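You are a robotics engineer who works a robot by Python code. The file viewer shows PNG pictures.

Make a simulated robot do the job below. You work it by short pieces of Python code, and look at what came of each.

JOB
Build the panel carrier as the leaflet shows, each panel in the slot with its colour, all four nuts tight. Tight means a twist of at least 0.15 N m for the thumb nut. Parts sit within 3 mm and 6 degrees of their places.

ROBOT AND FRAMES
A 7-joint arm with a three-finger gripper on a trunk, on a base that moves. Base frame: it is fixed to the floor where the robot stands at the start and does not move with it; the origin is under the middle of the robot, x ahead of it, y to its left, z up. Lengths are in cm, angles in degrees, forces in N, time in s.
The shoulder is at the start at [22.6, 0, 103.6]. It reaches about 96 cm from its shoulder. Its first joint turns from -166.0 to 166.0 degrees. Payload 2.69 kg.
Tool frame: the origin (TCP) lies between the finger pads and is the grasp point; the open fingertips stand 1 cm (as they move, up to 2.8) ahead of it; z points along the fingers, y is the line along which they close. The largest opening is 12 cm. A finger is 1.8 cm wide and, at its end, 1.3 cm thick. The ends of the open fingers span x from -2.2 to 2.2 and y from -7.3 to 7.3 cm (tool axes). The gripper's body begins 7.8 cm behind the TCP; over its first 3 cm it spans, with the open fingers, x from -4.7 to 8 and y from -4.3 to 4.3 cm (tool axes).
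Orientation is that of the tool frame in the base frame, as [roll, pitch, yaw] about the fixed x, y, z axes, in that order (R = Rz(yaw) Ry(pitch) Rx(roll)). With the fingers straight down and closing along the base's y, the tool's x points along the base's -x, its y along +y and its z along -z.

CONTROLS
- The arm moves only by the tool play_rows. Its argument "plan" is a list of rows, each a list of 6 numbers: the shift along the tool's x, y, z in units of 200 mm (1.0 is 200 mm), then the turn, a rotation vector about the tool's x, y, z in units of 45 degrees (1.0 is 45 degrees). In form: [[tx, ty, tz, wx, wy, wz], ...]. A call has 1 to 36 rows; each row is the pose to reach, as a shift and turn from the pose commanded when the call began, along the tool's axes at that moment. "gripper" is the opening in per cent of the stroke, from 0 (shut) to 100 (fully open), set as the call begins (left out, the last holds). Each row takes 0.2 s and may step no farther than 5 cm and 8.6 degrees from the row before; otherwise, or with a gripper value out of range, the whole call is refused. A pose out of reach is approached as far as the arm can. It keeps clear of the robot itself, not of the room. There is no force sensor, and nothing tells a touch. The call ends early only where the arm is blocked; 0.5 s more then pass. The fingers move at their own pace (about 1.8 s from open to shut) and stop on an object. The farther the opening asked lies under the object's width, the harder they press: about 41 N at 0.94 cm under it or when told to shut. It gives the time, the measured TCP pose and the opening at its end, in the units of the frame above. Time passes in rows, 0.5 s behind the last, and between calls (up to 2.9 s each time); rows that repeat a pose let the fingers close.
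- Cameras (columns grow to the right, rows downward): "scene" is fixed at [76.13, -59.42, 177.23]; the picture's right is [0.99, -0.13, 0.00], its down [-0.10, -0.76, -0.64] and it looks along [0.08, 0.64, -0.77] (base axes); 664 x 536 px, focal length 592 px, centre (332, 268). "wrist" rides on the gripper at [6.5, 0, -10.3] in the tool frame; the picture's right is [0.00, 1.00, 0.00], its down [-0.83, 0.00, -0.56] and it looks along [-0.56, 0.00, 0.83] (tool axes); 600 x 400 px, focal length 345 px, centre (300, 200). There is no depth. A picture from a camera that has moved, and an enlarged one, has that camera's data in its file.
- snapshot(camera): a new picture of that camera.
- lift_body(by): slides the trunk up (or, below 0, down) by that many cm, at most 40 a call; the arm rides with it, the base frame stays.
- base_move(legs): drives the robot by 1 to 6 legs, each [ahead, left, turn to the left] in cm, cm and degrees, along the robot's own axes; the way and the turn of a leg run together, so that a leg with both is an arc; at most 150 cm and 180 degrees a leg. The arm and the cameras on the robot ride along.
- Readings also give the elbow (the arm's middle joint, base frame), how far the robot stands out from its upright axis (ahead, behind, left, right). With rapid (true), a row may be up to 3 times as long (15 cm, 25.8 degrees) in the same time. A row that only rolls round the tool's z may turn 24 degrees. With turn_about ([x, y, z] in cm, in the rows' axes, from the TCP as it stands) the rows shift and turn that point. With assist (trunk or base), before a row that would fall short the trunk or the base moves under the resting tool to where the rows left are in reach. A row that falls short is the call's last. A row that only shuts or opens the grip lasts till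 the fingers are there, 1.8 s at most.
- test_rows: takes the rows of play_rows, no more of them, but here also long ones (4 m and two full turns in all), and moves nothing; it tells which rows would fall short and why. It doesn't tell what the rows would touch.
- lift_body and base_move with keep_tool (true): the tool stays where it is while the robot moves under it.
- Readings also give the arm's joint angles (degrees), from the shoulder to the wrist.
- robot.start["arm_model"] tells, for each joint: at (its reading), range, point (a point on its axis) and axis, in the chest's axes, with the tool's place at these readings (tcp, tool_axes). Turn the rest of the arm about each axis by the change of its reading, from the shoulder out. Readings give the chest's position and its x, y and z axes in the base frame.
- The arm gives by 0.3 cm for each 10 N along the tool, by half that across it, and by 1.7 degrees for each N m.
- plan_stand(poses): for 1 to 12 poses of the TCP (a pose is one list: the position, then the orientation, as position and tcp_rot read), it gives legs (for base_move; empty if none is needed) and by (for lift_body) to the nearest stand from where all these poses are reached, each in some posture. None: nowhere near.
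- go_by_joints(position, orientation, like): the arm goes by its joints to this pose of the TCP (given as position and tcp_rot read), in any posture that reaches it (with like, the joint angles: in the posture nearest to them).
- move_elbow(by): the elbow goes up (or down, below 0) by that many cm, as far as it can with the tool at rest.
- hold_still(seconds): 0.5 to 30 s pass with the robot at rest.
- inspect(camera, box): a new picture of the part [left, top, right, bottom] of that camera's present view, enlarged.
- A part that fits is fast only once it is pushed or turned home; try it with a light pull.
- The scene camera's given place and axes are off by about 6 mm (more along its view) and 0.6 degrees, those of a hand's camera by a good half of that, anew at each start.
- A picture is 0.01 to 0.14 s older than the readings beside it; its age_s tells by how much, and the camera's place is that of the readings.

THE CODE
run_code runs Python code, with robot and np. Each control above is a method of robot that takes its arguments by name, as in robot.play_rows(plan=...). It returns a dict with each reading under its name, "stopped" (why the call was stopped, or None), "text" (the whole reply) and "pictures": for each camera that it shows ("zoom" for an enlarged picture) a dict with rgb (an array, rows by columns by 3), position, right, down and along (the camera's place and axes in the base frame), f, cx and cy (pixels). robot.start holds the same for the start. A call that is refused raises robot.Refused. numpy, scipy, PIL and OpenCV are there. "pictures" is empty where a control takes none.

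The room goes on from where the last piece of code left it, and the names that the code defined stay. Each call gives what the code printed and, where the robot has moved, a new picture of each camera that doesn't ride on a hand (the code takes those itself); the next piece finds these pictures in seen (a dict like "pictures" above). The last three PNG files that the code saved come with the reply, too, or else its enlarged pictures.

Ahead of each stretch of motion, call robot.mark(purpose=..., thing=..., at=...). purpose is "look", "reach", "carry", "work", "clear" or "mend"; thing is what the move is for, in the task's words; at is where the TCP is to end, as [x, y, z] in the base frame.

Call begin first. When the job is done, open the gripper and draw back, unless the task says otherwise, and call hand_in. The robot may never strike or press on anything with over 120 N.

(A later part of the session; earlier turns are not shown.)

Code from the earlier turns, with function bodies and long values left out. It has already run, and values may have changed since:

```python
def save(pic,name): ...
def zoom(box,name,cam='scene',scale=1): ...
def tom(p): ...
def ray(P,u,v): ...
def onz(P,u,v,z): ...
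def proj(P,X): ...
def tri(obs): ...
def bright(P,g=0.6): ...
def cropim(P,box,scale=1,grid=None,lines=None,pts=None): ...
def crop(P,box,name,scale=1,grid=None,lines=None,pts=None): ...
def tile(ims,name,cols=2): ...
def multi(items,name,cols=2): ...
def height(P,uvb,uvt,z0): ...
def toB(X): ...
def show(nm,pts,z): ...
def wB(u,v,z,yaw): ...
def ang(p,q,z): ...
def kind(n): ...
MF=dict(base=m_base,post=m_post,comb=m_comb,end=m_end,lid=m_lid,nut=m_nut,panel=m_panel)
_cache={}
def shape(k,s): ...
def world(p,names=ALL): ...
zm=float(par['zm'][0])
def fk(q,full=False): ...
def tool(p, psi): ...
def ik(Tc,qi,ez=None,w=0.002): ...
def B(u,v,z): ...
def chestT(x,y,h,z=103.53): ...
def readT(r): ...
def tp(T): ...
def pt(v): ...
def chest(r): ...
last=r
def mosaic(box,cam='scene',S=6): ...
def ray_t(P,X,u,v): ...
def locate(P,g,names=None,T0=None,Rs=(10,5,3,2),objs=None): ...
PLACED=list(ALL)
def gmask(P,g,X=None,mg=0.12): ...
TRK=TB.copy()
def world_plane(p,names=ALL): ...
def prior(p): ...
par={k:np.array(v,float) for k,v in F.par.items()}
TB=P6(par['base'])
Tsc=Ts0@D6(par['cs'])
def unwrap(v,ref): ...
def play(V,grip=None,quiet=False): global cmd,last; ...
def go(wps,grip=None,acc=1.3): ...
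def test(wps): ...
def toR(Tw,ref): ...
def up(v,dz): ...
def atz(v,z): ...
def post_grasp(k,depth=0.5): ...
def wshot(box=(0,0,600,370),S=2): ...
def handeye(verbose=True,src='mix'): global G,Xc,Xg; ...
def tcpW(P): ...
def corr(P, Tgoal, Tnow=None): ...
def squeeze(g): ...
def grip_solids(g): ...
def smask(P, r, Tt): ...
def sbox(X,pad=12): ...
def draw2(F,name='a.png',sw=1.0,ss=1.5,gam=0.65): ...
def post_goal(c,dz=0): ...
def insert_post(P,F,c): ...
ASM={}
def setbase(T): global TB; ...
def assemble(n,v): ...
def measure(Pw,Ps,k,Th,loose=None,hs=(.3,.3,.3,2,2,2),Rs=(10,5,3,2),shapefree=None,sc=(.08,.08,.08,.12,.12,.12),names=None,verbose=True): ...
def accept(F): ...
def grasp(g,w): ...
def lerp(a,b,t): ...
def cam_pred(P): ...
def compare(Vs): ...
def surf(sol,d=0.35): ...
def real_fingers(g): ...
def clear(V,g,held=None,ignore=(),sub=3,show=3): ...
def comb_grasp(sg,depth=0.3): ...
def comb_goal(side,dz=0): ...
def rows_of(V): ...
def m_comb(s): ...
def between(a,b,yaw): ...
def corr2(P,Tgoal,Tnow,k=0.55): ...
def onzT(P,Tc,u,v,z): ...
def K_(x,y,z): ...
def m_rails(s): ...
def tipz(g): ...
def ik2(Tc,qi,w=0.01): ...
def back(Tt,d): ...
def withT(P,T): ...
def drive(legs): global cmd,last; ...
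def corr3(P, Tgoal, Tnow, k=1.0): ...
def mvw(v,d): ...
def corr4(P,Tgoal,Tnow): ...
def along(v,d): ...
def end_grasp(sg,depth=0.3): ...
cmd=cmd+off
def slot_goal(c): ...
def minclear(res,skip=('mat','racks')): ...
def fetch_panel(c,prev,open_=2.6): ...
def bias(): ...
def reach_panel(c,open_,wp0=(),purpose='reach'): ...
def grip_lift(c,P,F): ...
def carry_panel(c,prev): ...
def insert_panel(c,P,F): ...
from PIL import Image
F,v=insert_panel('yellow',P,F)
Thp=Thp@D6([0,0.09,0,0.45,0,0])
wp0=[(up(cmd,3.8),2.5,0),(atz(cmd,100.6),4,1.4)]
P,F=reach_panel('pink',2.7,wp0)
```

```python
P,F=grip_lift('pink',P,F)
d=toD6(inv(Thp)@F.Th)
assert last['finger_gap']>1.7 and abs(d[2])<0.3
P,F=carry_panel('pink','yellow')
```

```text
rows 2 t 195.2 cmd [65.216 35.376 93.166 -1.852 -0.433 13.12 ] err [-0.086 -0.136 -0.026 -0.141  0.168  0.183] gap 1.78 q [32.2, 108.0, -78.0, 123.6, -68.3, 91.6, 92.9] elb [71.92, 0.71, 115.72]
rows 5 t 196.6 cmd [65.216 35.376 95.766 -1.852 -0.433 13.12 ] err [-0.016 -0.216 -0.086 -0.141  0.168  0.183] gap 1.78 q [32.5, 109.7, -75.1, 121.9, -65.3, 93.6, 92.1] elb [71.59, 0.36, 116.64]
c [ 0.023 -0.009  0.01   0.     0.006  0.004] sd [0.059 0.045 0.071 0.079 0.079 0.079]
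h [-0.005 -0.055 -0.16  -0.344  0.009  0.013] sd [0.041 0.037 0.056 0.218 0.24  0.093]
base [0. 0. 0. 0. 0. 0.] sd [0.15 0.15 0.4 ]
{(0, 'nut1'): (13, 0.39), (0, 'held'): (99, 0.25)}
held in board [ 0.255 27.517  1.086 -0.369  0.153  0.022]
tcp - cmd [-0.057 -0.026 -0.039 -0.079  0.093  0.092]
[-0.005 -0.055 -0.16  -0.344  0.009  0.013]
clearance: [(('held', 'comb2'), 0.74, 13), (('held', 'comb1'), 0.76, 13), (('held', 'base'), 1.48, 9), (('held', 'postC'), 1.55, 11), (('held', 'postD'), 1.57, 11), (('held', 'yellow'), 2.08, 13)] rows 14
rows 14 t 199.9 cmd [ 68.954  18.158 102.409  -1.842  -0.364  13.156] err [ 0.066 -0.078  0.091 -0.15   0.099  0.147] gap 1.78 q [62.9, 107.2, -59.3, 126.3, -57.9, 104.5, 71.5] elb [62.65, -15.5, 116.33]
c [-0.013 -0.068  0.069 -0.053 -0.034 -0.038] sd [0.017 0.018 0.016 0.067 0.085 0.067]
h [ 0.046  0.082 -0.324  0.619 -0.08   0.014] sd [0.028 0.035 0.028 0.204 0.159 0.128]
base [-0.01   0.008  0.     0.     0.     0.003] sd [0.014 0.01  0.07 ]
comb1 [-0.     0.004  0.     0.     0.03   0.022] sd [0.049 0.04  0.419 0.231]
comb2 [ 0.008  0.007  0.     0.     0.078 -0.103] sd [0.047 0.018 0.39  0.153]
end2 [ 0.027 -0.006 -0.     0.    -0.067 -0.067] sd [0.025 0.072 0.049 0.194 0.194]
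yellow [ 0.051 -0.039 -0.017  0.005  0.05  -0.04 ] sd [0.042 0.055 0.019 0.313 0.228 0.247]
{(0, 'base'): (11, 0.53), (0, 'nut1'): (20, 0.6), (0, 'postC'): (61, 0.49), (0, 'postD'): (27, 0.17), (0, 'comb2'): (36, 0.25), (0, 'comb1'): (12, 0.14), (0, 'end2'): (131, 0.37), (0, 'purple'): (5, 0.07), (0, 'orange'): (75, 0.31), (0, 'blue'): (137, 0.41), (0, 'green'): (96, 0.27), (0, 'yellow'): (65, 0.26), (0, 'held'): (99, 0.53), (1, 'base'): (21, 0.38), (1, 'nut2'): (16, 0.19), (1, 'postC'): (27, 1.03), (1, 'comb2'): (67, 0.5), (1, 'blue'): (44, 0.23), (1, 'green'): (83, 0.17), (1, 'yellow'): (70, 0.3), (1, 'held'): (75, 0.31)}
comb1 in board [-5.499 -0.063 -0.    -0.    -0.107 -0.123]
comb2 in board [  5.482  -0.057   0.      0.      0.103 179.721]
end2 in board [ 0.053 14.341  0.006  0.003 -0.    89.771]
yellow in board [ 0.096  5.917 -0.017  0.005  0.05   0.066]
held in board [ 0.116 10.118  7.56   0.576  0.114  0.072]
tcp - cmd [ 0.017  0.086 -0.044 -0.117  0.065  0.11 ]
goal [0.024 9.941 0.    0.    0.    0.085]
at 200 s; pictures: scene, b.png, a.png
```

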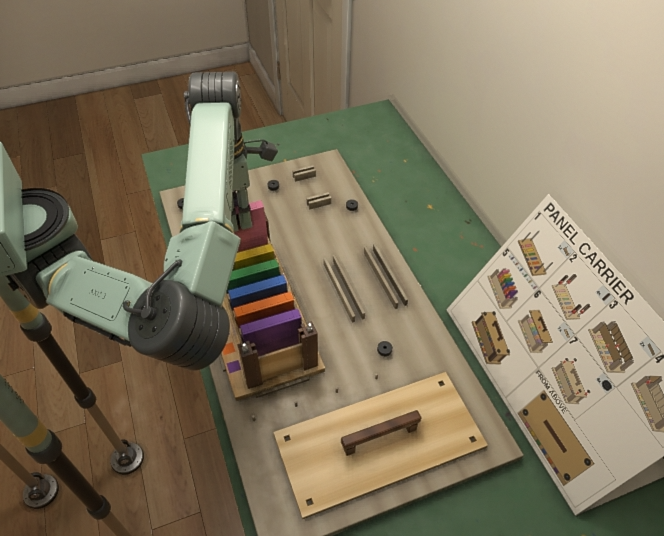

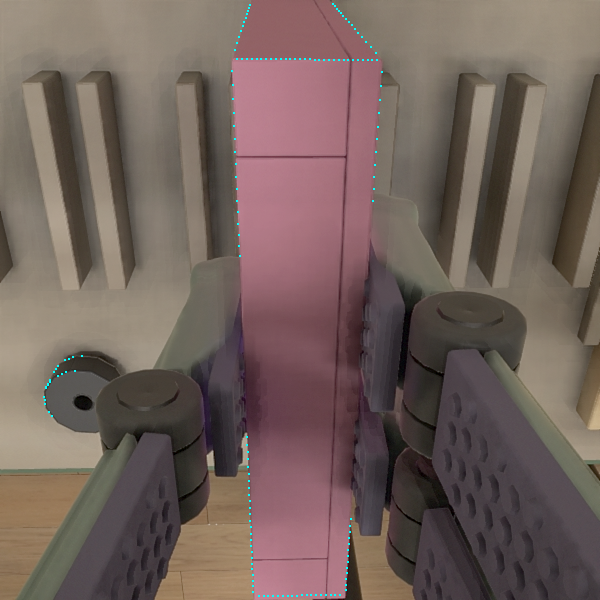

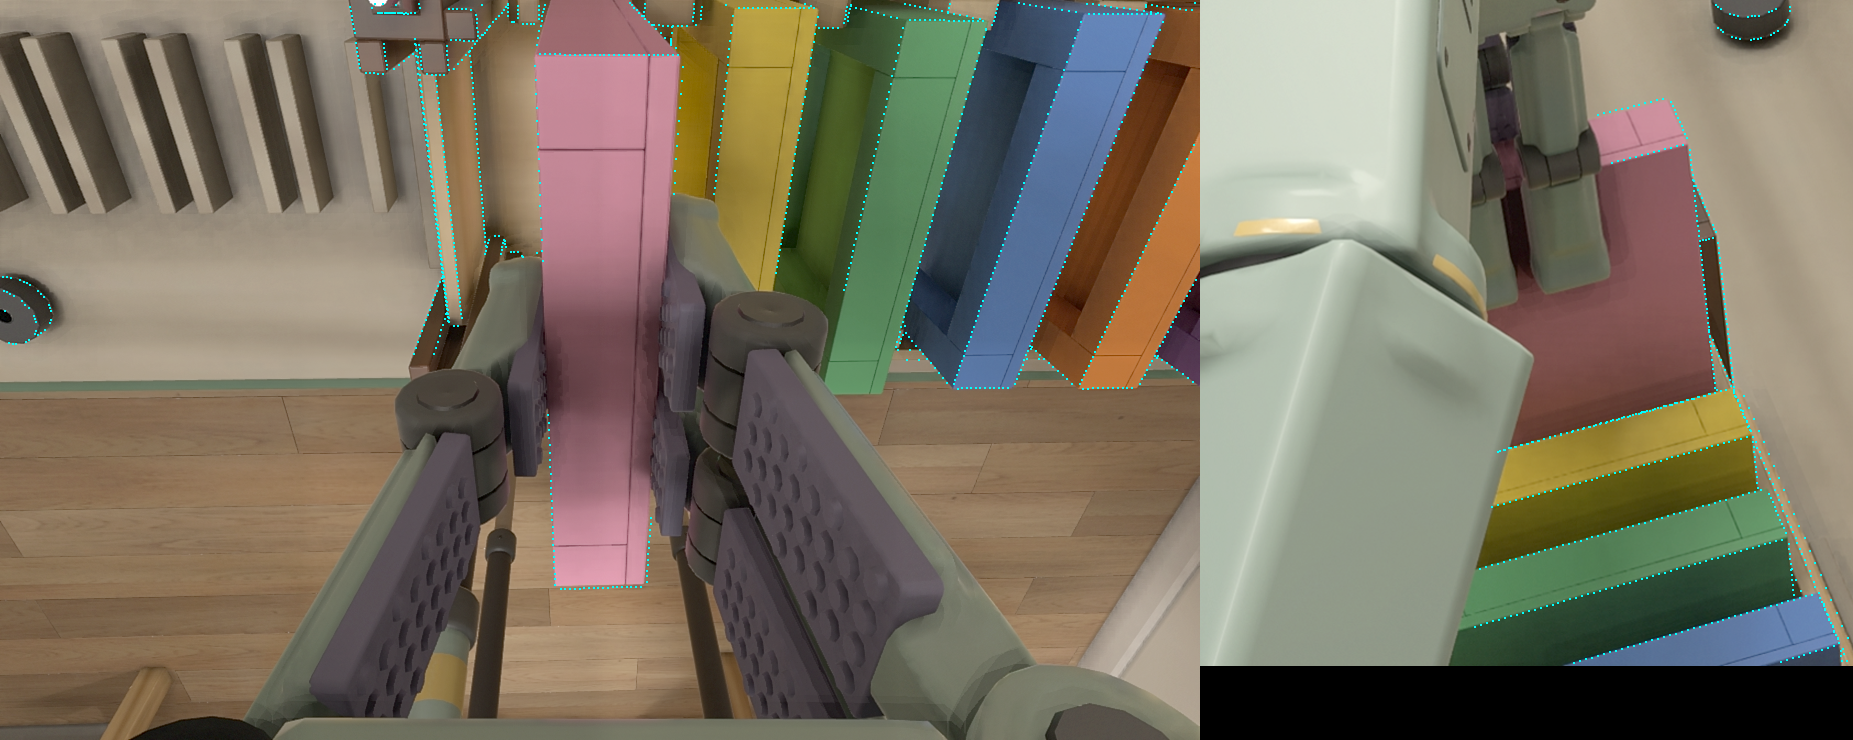

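```python
F,v=insert_panel('pink',P,F);print(v)
```

```text
[-0.06  -0.048 -7.544 -0.576 -0.158 -0.056]
rows 8 t 201.9 cmd [68.895 18.109 94.815 -2.418 -0.522 13.101] err [ 0.005 -0.099  0.085 -0.09  -0.169  0.097] gap 1.78 q [63.7, 102.9, -68.5, 133.4, -66.6, 98.6, 73.1] elb [63.01, -16.33, 112.89]
c [-0.014 -0.063 -0.012  0.026  0.003 -0.047] sd [0.041 0.039 0.008 0.06  0.081 0.088]
h [-0.039 -0.009 -0.105 -0.068  0.147  0.016] sd [0.059 0.06  0.038 0.348 0.303 0.13 ]
base [ 0.007 -0.005  0.     0.     0.    -0.025] sd [0.039 0.039 0.084]
comb1 [ 0.003  0.007  0.     0.     0.036 -0.007] sd [0.059 0.044 0.59  0.249]
comb2 [-0.    -0.005  0.     0.    -0.079  0.059] sd [0.046 0.01  0.375 0.086]
{(0, 'base'): (49, 0.66), (0, 'postC'): (108, 0.69), (0, 'comb2'): (116, 0.3), (0, 'comb1'): (2, 0.73), (0, 'end2'): (84, 0.16), (0, 'blue'): (40, 0.43), (0, 'green'): (118, 0.37), (0, 'yellow'): (95, 0.77), (0, 'held'): (106, 0.46)}
comb1 in board [-5.496 -0.056 -0.    -0.    -0.071 -0.13 ]
comb2 in board [  5.482  -0.052   0.      0.001   0.182 179.779]
held in board [-0.045  9.922 -0.018 -0.052  0.079  0.108]
tcp - cmd [-0.032  0.007  0.077 -0.045 -0.082  0.156]
[-0.045  9.922 -0.018 -0.052  0.079  0.108]
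at 202 s; pictures: scene, b.png
```

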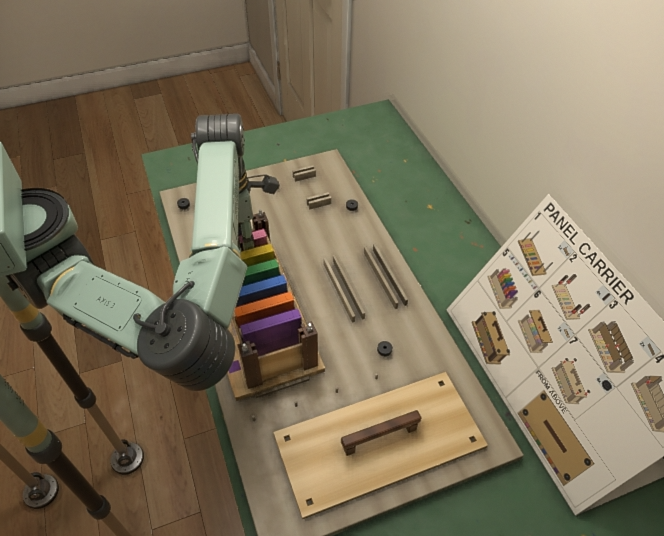

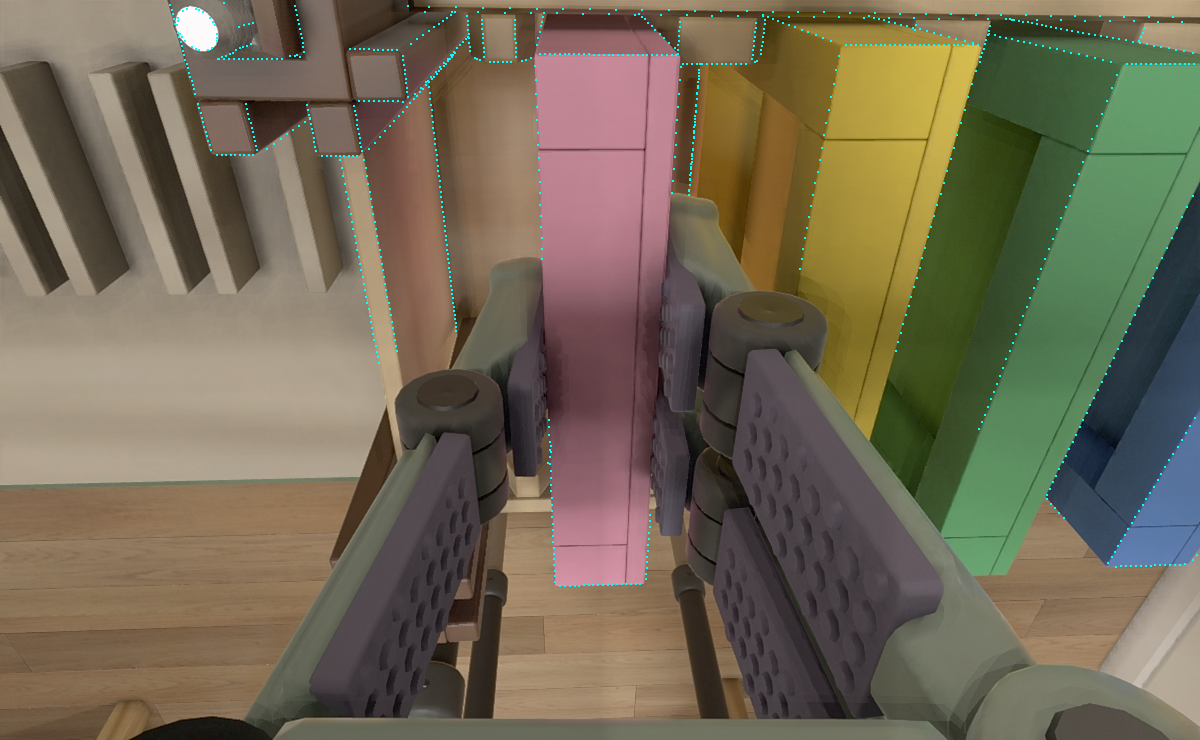

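```python
TL=P6(par['lid'])
box_=sbox(ap(TL,[[a,b,c] for a in(-7.3,7.3) for b in(-16,16) for c in(0,4)]),8);print(box_)
SL=mosaic(box_)
overlay(SL,Tsc,{'lid':(TL,shape('lid',par['s_lid']))},scale=1.0).save('a.png')
box2=sbox(ap(TL,[[a,b,c] for a in(-1.5,1.5) for b in(-7.5,7.5) for c in(0,4.6)]),4);print(box2)
SH=mosaic(box2)
Image.fromarray((255*(SH['rgb']/255.)**0.6).astype(np.uint8)).resize((SH['rgb'].shape[1]*2,SH['rgb'].shape[0]*2),Image.BICUBIC).save('b.png')
```

```text
[263, 354, 500, 527]
[329, 401, 432, 468]
at 202 s; pictures: a.png, b.png
```

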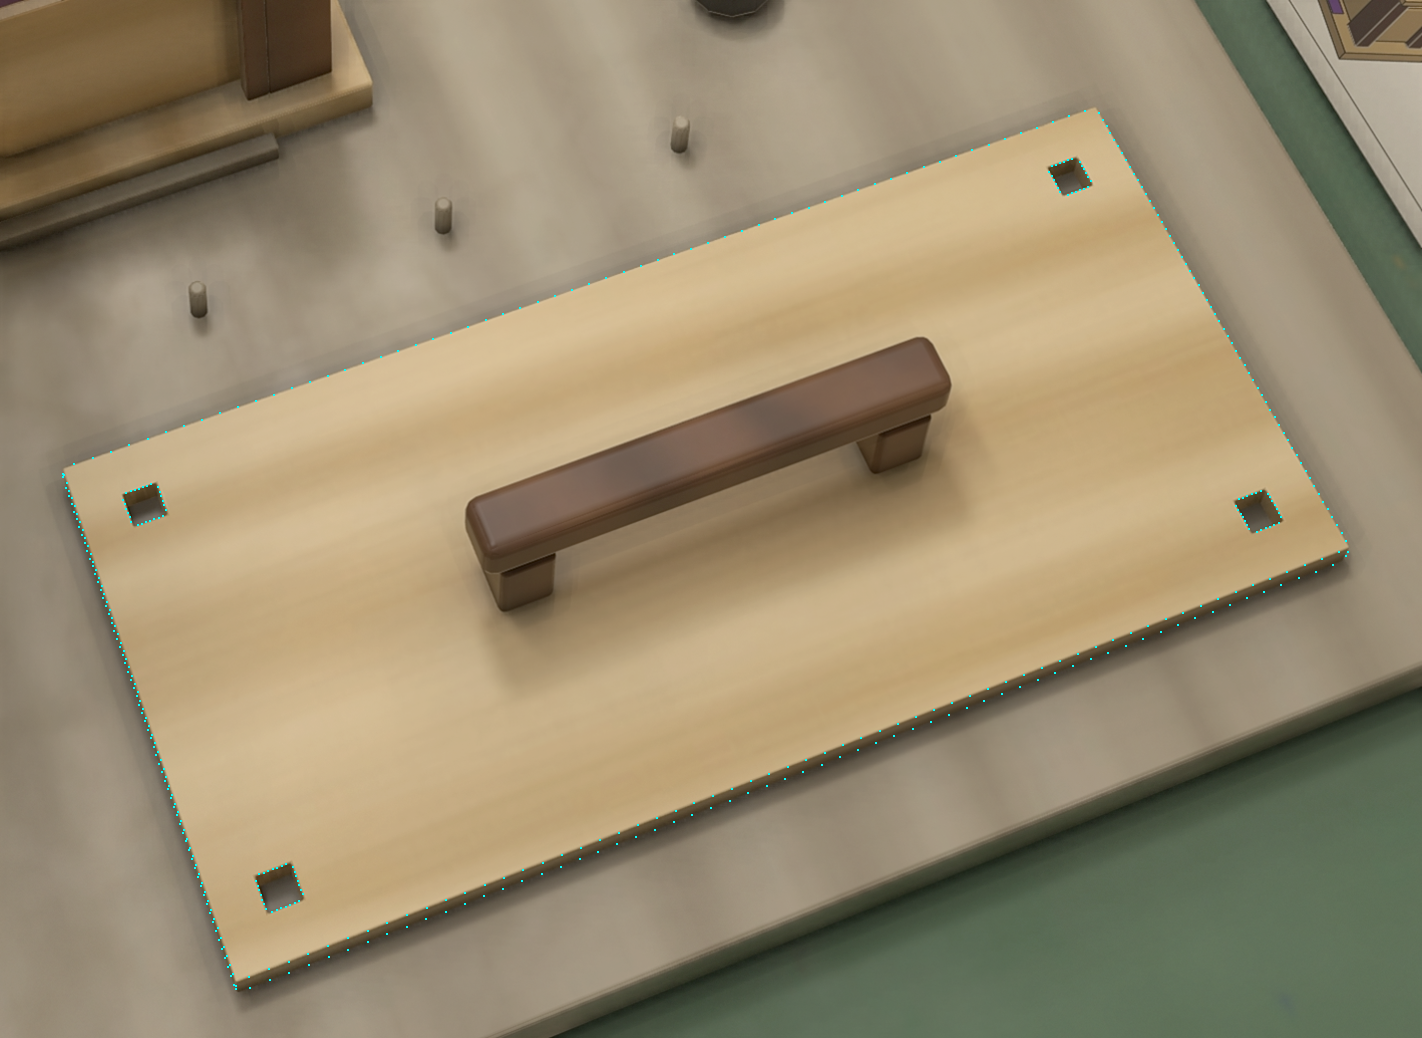

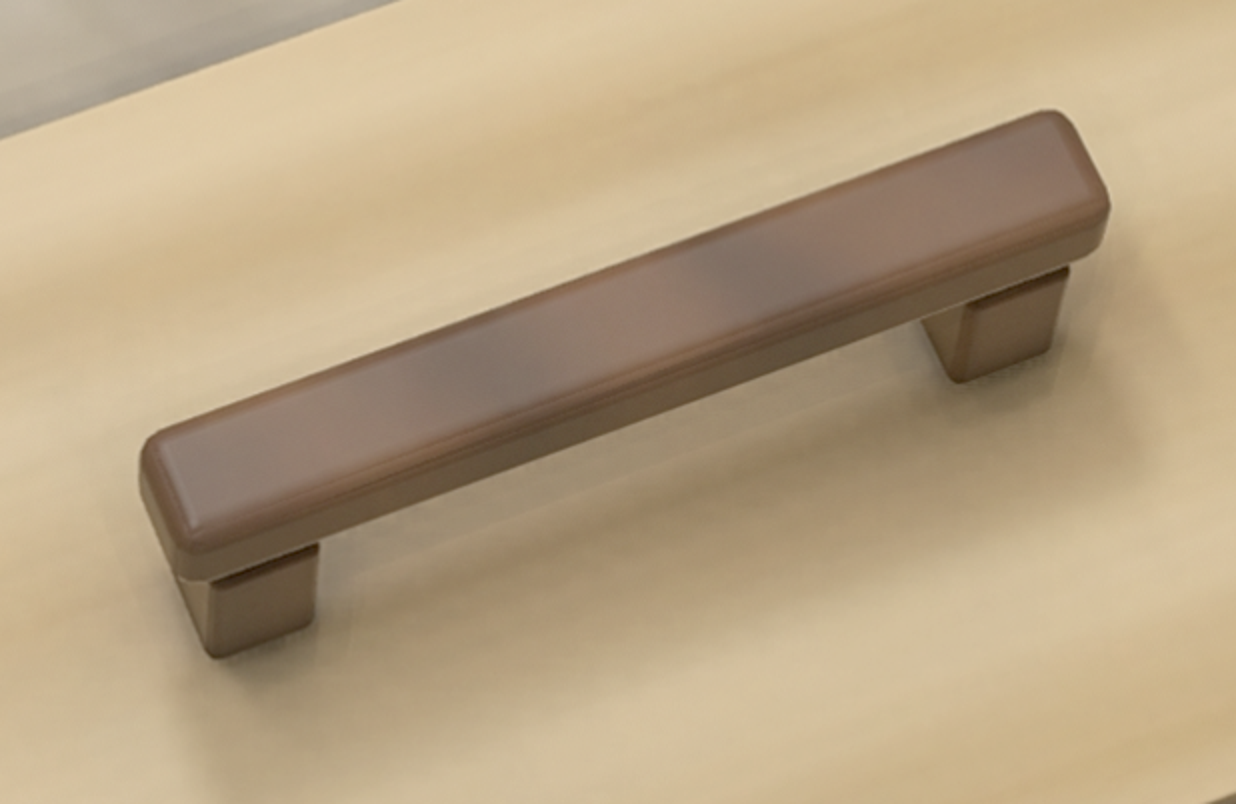

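```python
for p in [(215,658),(315,622),(960,383),(1050,347)]:
    X=onzT(SH,Tsc,np.array(p)/2,zm+0.842) if 0 else None
```

```text
at 202 s; pictures: none, as the robot has not moved
```

```python
for p in [(215,658),(315,622),(960,383),(1050,347)]:
    print(ap(inv(TL),onzT(SH,Tsc,p[0]/2,p[1]/2,zm+0.842)))
def m_lid2(s):
    w,L,th,ru,rv_,h,hw,hl,z0,z1,r,lw,l0,l1=s
    o=[box(-w,w,-L,L,0,th)]
    for a in(-1,1):
        for b in(-1,1):o.append(decal(rect(a*ru-h,a*ru+h,b*rv_-h,b*rv_+h,th)))
    rings=[]
    for t in np.radians([-90,-60,-30,0]): e=r*(1-np.cos(t));rings.append(rect(-hw+e,hw-e,-hl+e,hl-e,z0+r+r*np.sin(t)))
    for t in np.radians([0,30,60,90]): e=r*(1-np.cos(t));rings.append(rect(-hw+e,hw-e,-hl+e,hl-e,z1-r+r*np.sin(t)))
    o.append(solid(rings,skip=[('v',i) for i in range(7)]))
    for b in(-1,1):o.append(box(-lw,lw,min(b*l0,b*l1),max(b*l0,b*l1),th,z0,skip=[('r',1)]))
    return o
MF['lid']=m_lid2
s0=np.r_[par['s_lid'][:6],0.9,6.1,2.9,4.2,0.3,0.8,4.4,5.9]
overlay(SH,Tsc,{'lid':(TL,m_lid2(s0))},scale=2.0,gam=0.6).save('a.png')
```

```text
[-0.772  6.14   0.842]
[-0.786  4.699  0.842]
[-0.79  -4.882  0.842]
[-0.756 -6.273  0.842]
at 202 s; pictures: a.png
```

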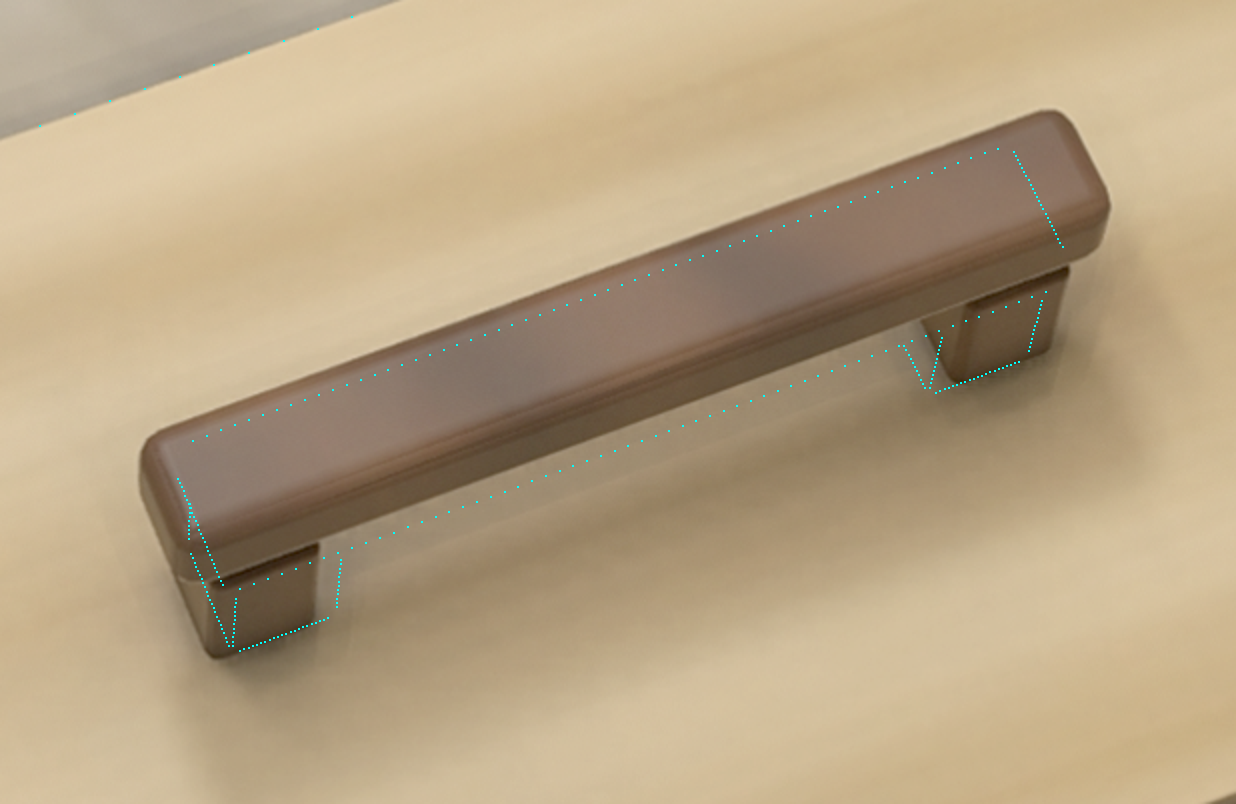

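```python
s0=np.r_[par['s_lid'][:6],0.9,6.5,3.4,4.75,0.3,0.8,4.7,6.3]
Fh=Fit(dict(s=s0,d=np.zeros(6)),[dict(P=SL,cam=lambda p:Tsc,objs=lambda p:{'lid':(TL@D6(p['d']),m_lid2(p['s']))})],dict(s=list(range(6,14)),d=[0,1,5]),lambda p:np.r_[(p['s']-s0)/np.r_[[.1]*6,.15,.3,.5,.5,.05,.1,.2,.2],p['d']/0.2]).run(Rs=(8,5,3,2))
Fh.report()
overlay(SH,Tsc,{'lid':(TL@D6(Fh.par['d']),m_lid2(Fh.par['s']))},scale=2.0,gam=0.6).save('a.png')
```

```text
s [ 7.287 15.97   0.842  5.493 14.176  0.497  0.902  6.617  3.573  4.926  0.3    0.818  4.754  6.237] sd [0.094 0.056 0.242 0.226 0.05  0.019 0.029 0.023]
d [-0.002 -0.002  0.     0.     0.     0.005] sd [0.005 0.006 0.028]
{(0, 'lid'): (599, 0.24)}
at 202 s; pictures: a.png
```

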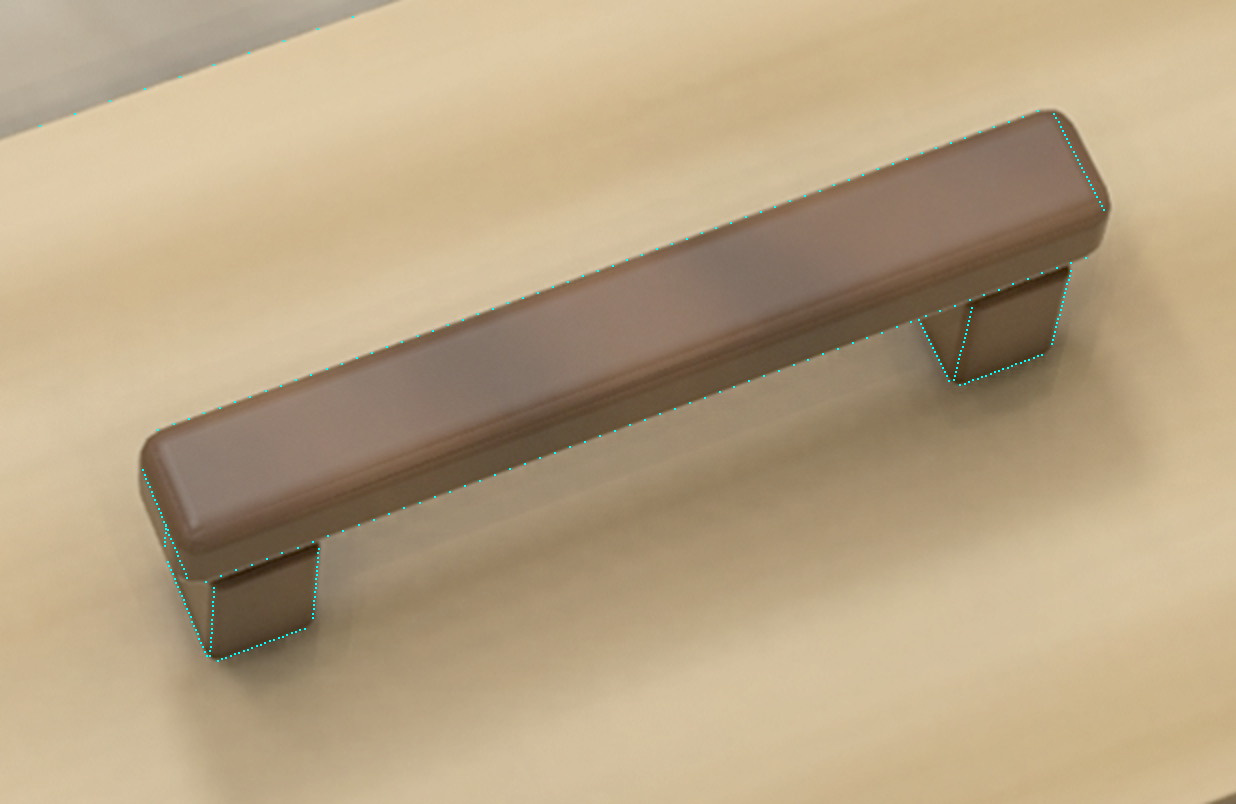

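```python
s=Fh.par['s'].copy();s[6]=0.95;s[7]=6.72;s[8]=3.62;s[9]=4.86;par['s_lid']=s;_cache.clear() if '_cache' in globals() else None
# grasp: tool x along lid -y (heading 13), z down
Tgl=np.eye(4);Tgl[:3,0]=[0,-1,0];Tgl[:3,2]=[0,0,-1];Tgl[:3,1]=np.cross(Tgl[:3,2],Tgl[:3,0]);Tgl[:3,3]=[0,0,4.3]
Thl=inv(Tgl)
g=toR(P6(par['lid'])@Tgl,13)-bias();print(g)
c0=cmd.copy()
top=atz(cmd,100.8);top[3:5]*=0.6
wpA=[(up(cmd,3.8),2.5,0),(top,4,0)]
res=clear(route(cmd,wpA),2.65)
a=toR(TB@T_([9.5,-13,0])@pt([0,0,0,0,0,0]),13);a[2]=101.6;a[3:]=g[3:]
wpB=[(a,4.4,6),(up(g,6.5),4.4,3),(g,2.2,0)]
V=route(top,wpB);cmd=top
res=clear(V,4.5);cmd=c0
test(wpA+wpB)
```

```text
[ 89.379 -19.445  88.251   0.057   0.035  13.124]
clearance: [(('hand', 'pink'), 0.27, 1), (('hand', 'yellow'), 0.27, 0), (('hand', 'end2'), 1.54, 0), (('hand', 'comb1'), 2.24, 0), (('hand', 'comb2'), 2.38, 0), (('hand', 'postD'), 2.71, 0)] rows 5
clearance: [(('hand', 'lid'), 0.73, 15), (('hand', 'base'), 1.21, 6), (('hand', 'mat'), 1.57, 15), (('hand', 'postB'), 2.28, 7), (('hand', 'postC'), 2.39, 1), (('hand', 'pink'), 2.59, 0)] rows 16
20 every row is in reach
at 202 s; pictures: scene
```

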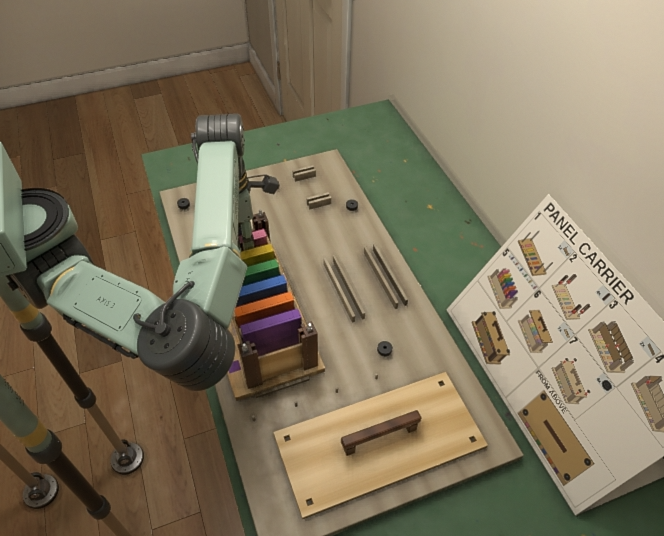

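```python
robot.mark(purpose='clear',thing='pink panel',at=list(top[:3]))
squeeze(2.65)
go(wpA)
a[2]=102.0
robot.mark(purpose='reach',thing='lid handle',at=list(g[:3]))
go([(a,4.4,6),(up(g,6.5),4.4,3),(g,2.2,0)],grip=4.0)
P=wshot();S=mosaic(box_,S=4)
F=measure(P,S,None,None,loose={'lid':(.05,.05,0,0,0,.1)},Rs=(16,8,4,2),sc=(.2,)*6)
draw2(F,sw=1.0,ss=0.9);print('goal-now',corr(P,F.L['lid']@Tgl)-cmd)
```

```text
rows 1 t 202.5 cmd [68.895 18.109 94.815 -2.418 -0.522 13.101] err [-0.025 -0.109 -0.065 -0.038  0.049  0.101] gap 2.6 q [63.7, 102.7, -68.7, 133.5, -66.8, 98.5, 73.0] elb [63.14, -16.59, 112.83]
rows 5 t 203.8 cmd [ 68.895  18.109 100.8    -1.451  -0.313  13.101] err [ 0.005 -0.099  0.02   0.088 -0.006  0.099] gap 2.6 q [63.9, 106.4, -60.9, 128.1, -59.1, 102.6, 71.3] elb [62.33, -15.79, 115.8]
rows 16 t 207.5 cmd [ 89.379 -19.445  88.251   0.057   0.035  13.124] err [ 0.041 -0.105  0.019 -0.011 -0.23   0.176] gap 4.01 q [83.9, 96.9, -86.0, 83.1, -83.5, 94.6, -0.6] elb [53.85, -23.97, 108.62]
c [ 0.247 -0.058  0.002 -0.256  0.058 -0.083] sd [0.07  0.01  0.025 0.096 0.166 0.092]
base [-0.012 -0.095  0.     0.     0.    -0.115] sd [0.118 0.059 0.266]
lid [-0.006 -0.011  0.     0.     0.    -0.004] sd [0.008 0.01  0.041]
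{(0, 'base'): (26, 0.51), (0, 'lid'): (106, 0.33), (0, 'postB'): (2, 1.54), (0, 'end1'): (20, 0.28), (1, 'lid'): (343, 0.15)}
lid in board [ 11.404 -31.171  -1.368   0.      0.     90.195]
tcp - cmd [ 0.218  0.109  0.024 -0.212 -0.245  0.209]
goal-now [-0.226 -0.114 -0.056  0.16   0.174 -0.072]
at 207 s; pictures: scene
```

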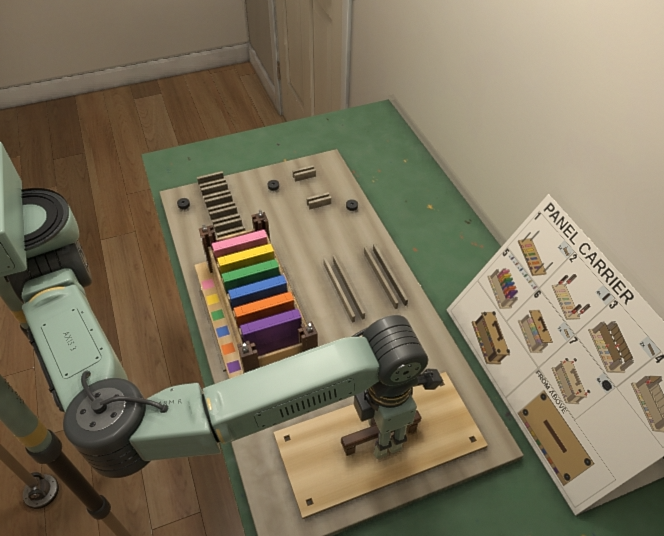

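```python
F.draw(0,scale=1.0,gam=0.65).save('w1.png')
PL_,FL_=P,F
SC=mosaic(sbox([B(-9,-16,0),B(8,-16,0),B(-9,16,0),B(-6,16,12),B(7,16,12),B(8,16,0)],6))
names=[n for n in PLACED if n in ASM or n=='base']
print(SC['rgb'].shape)
overlay(SC,Tsc,world(par,names),scale=1.0).save('s1.png')
Image.fromarray((255*(SC['rgb']/255.)**0.75).astype(np.uint8)).save('s2.png')
```

```text
(1242, 876, 3)
at 207 s; pictures: w1.png, s1.png, s2.png
```

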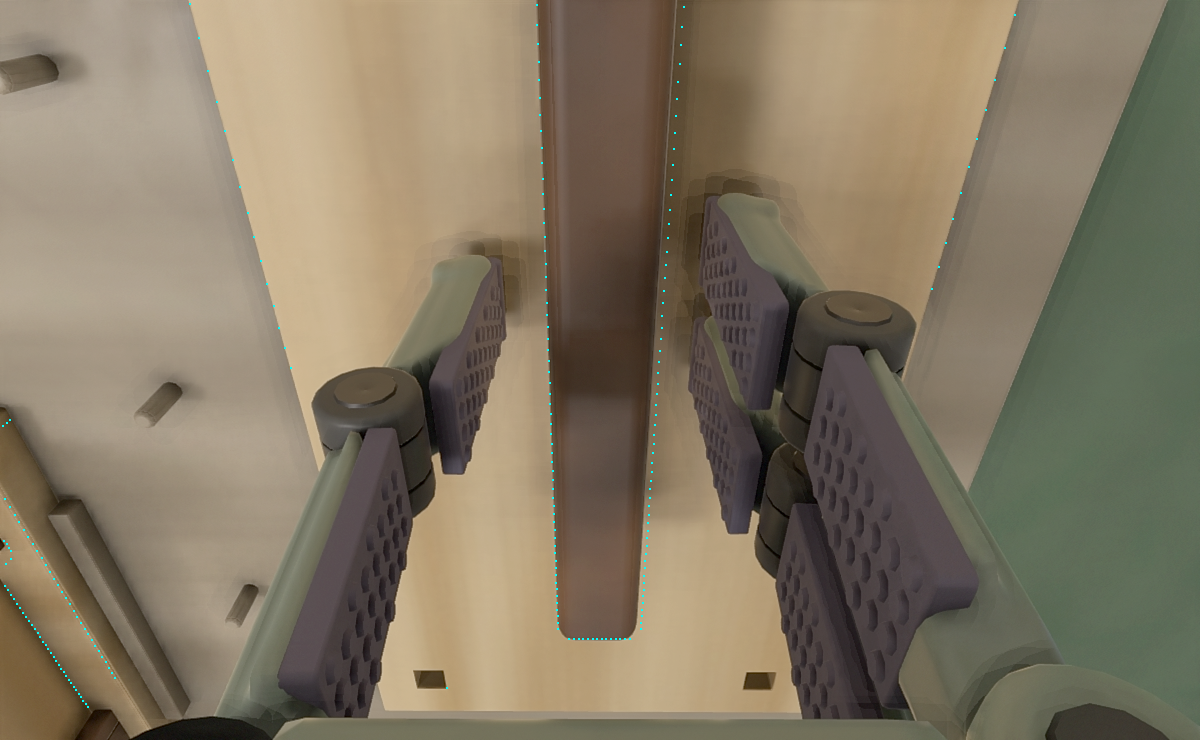

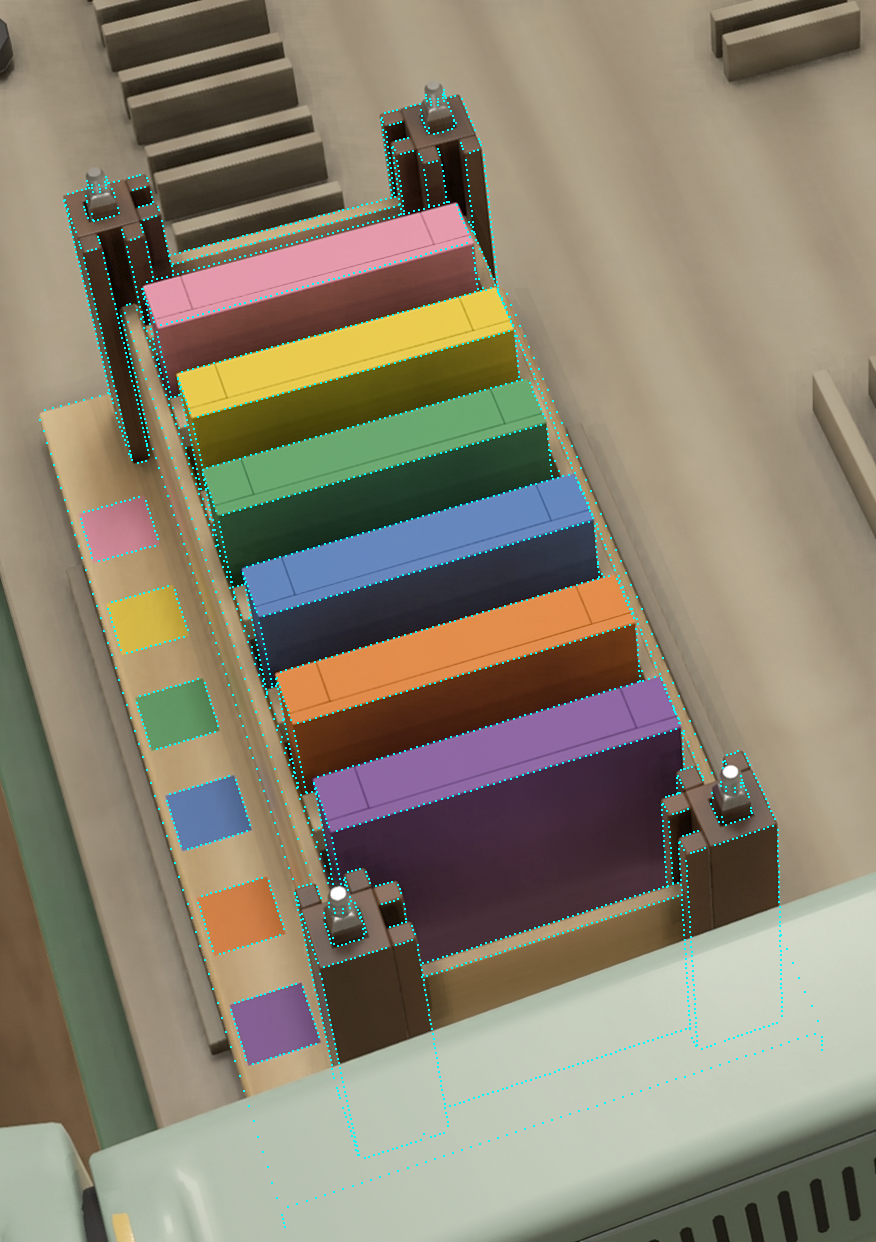

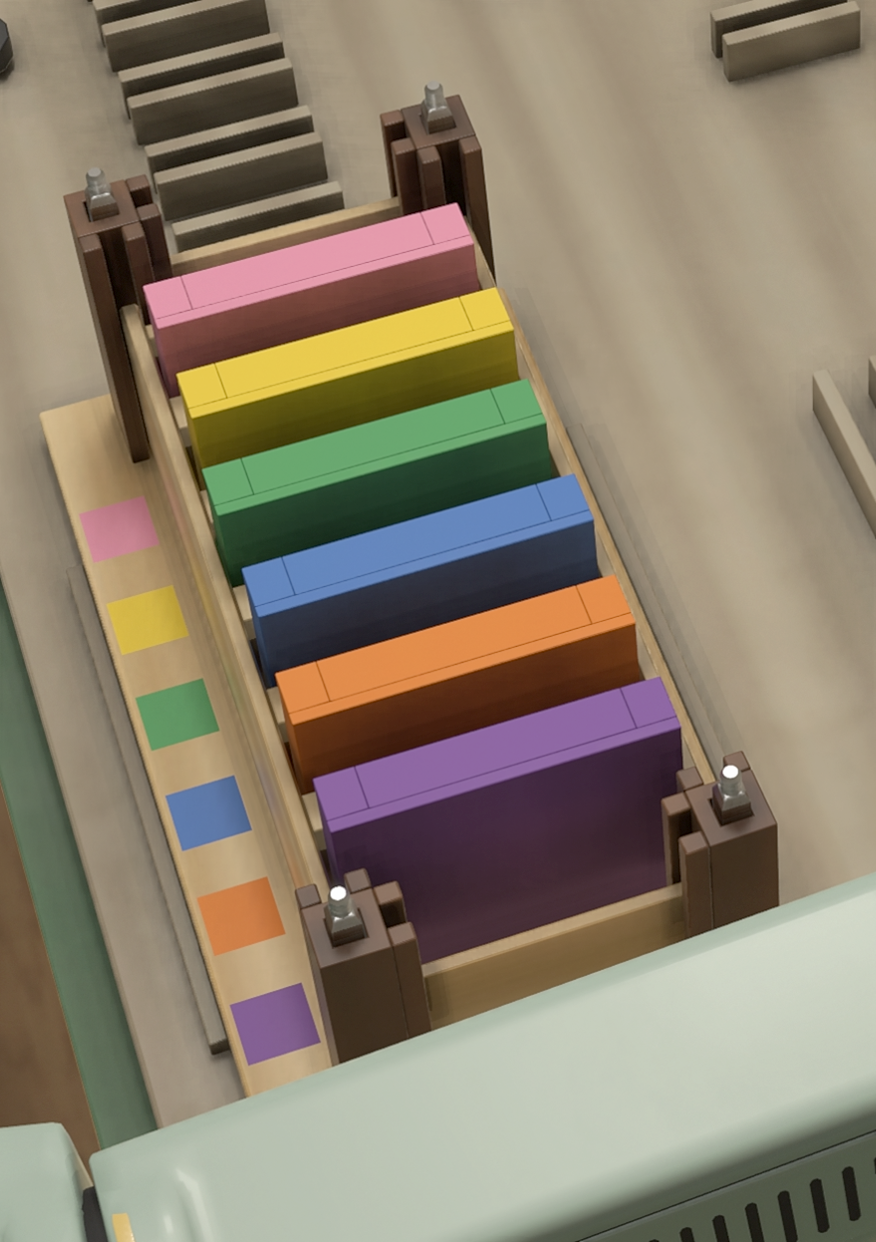

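```python
s=par['s_lid'].copy();s[6:10]=[0.9,6.7,3.6,4.9];par['s_lid']=s
F=measure(PL_,SC,None,None,loose={'lid':(.02,.02,0,0,0,.05)},Rs=(6,3,2),sc=(.25,)*6)
print(toP6(F.L['base']),toP6(TB),toP6(TRK))
print('goal-now',corr(PL_,F.L['lid']@Tgl)-cmd)
ims=[]
for a_,b_ in[(-1,-1),(1,-1),(-1,1),(1,1)]:
    u,_=prj(Kof(SC),Tsc,ap(F.L['base'],[[a_*5.492,b_*14.195,11.2]]));u=u[0]
    ims.append(overlay(SC,Tsc,F.views[1]['objs'](F.par),box=(u[0]-45,u[1]-45,u[0]+45,u[1]+45),scale=4,step=8))
out=Image.new('RGB',(1440,360))
for i,im in enumerate(ims):out.paste(im,(360*i,0))
out.save('s1.png')
```

```text
c [ 0.243 -0.019 -0.008  0.032  0.012 -0.133] sd [0.056 0.02  0.018 0.08  0.143 0.079]
base [-0.004 -0.002  0.     0.     0.     0.019] sd [0.004 0.004 0.023]
lid [ 0.002  0.002  0.     0.     0.    -0.005] sd [0.019 0.02  0.049]
{(0, 'base'): (26, 1.22), (0, 'lid'): (148, 0.19), (0, 'postB'): (1, 1.66), (0, 'end1'): (20, 0.36), (1, 'base'): (241, 0.16), (1, 'nut1'): (6, 0.24), (1, 'postA'): (6, 0.44), (1, 'postB'): (14, 0.29), (1, 'postC'): (97, 0.5), (1, 'postD'): (151, 0.43), (1, 'comb2'): (117, 0.65), (1, 'comb1'): (228, 0.84), (1, 'end2'): (61, 0.48), (1, 'purple'): (126, 0.25), (1, 'orange'): (128, 0.09), (1, 'blue'): (129, 0.24), (1, 'green'): (121, 0.25), (1, 'yellow'): (119, 0.15), (1, 'pink'): (107, 2.45)}
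lid in board [ 11.31  -31.283  -1.368   0.      0.     90.06 ]
tcp - cmd [ 0.223  0.071  0.034  0.059 -0.134  0.259]
[71.678  8.475 85.275  0.     0.    12.992] [71.682  8.478 85.275  0.     0.    12.973] [71.736  8.531 83.907  0.     0.    13.038]
goal-now [-0.245 -0.071 -0.066 -0.11   0.064 -0.124]
at 207 s; pictures: s1.png
```

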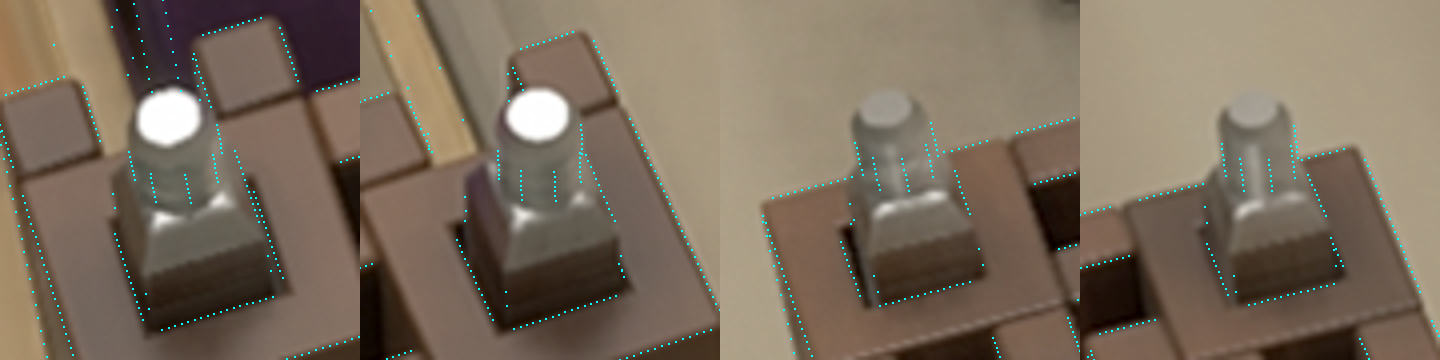

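```python
accept(F)
g=corr2(PL_,F.L['lid']@Tgl,F.Tt,0.85);print(g-cmd)
grasp(g,0.5)
PLACED.remove('lid')
robot.mark(purpose='carry',thing='lid',at=list(B(0,0,10.35+4.3)))
go([(up(cmd,3.0),1.2,0)],acc=0.7)
P=wshot();S=mosaic(box_,S=4)
F=measure(P,S,'lid',Thl,Rs=(12,6,3,2),sc=(.2,)*6,hs=(.2,.3,.3,2,2,1))
draw2(F,'c.png',sw=0.9,ss=0.9);print(toD6(inv(Thl)@F.Th),toP6(F.To))
```

```text
[-0.209 -0.061 -0.056 -0.094  0.054 -0.106]
rows 2 t 208.1 cmd [ 89.17  -19.506  88.195  -0.037   0.089  13.017] err [ 0.15  -0.114 -0.125  0.106 -0.381  0.283] gap 1.7 q [84.3, 96.8, -86.0, 83.6, -83.6, 94.5, -0.5] elb [53.67, -24.07, 108.44]
rows 5 t 209.3 cmd [ 89.17  -19.506  91.195  -0.037   0.089  13.017] err [ 0.07   0.016  0.035  0.083 -0.284  0.283] gap 1.7 q [83.9, 99.1, -84.2, 82.4, -81.6, 96.7, -0.9] elb [53.54, -23.63, 109.96]
c [ 0.034 -0.031  0.131  0.001 -0.012 -0.186] sd [0.122 0.022 0.059 0.148 0.15  0.081]
h [-0.014 -0.173  0.074  0.059  0.066 -0.105] sd [0.006 0.125 0.018 0.211 0.082 0.066]
base [ 0.083 -0.088  0.     0.     0.     0.251] sd [0.12  0.051 0.2  ]
{(0, 'base'): (39, 0.97), (0, 'postA'): (34, 0.31), (0, 'postB'): (35, 0.33), (0, 'end1'): (23, 0.39), (0, 'held'): (113, 0.15), (1, 'held'): (358, 0.14)}
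held in board [ 11.184 -31.165   1.562  -0.022   0.036  89.825]
tcp - cmd [ 0.085  0.128 -0.12   0.09  -0.137  0.363]
[-0.014 -0.173  0.074  0.059  0.066 -0.105] [ 89.805 -19.367  86.837  -0.03    0.03  103.068]
at 209 s; pictures: scene, c.png
```

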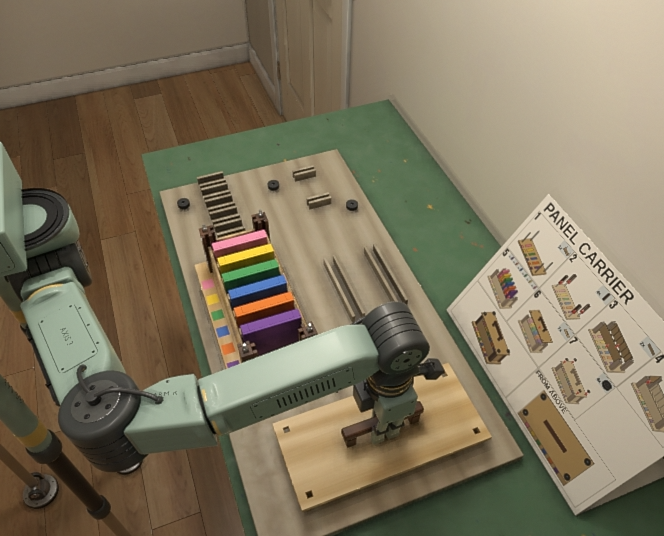

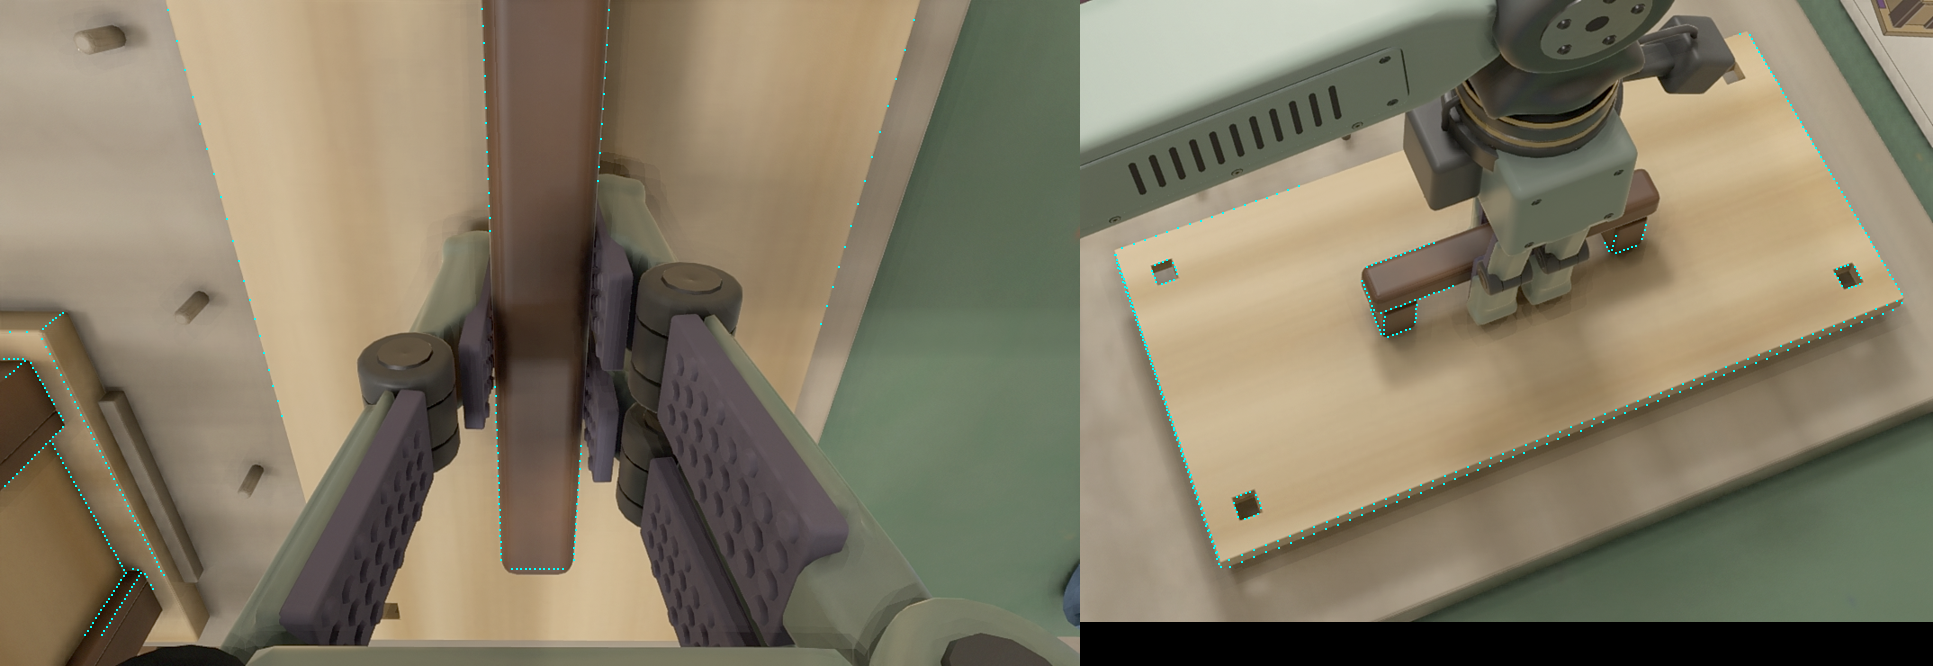

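```python
Th=Thl@D6([-0.01,-0.05,0.04,0,0,-0.1])
goalL=P6([0,0,10.35,0,0,180])
pre=toR(TB@T_([0,0,2.4])@goalL@inv(Th),103)-bias();print(pre)
w1=atz(cmd,pre[2]+1.3);w1[5]+=6
wp=[(w1,3.6,4.0),(up(pre,1.3),4.0,1.2),(pre,1.2,0)]
V=route(cmd,wp,acc=1.0)
res=clear(V,1.8,('lid',Th))
r=test(wp)
```

```text
[ 71.216   8.379 102.321   0.057   0.035 103.158]
clearance: [(('held', 'base'), 0.72, 19), (('held', 'postB'), 2.41, 19), (('held', 'postA'), 2.41, 19), (('held', 'postC'), 2.44, 19), (('held', 'postD'), 2.45, 19), (('held', 'purple'), 2.67, 19)] rows 20
19 every row is in reach
at 209 s; pictures: scene
```

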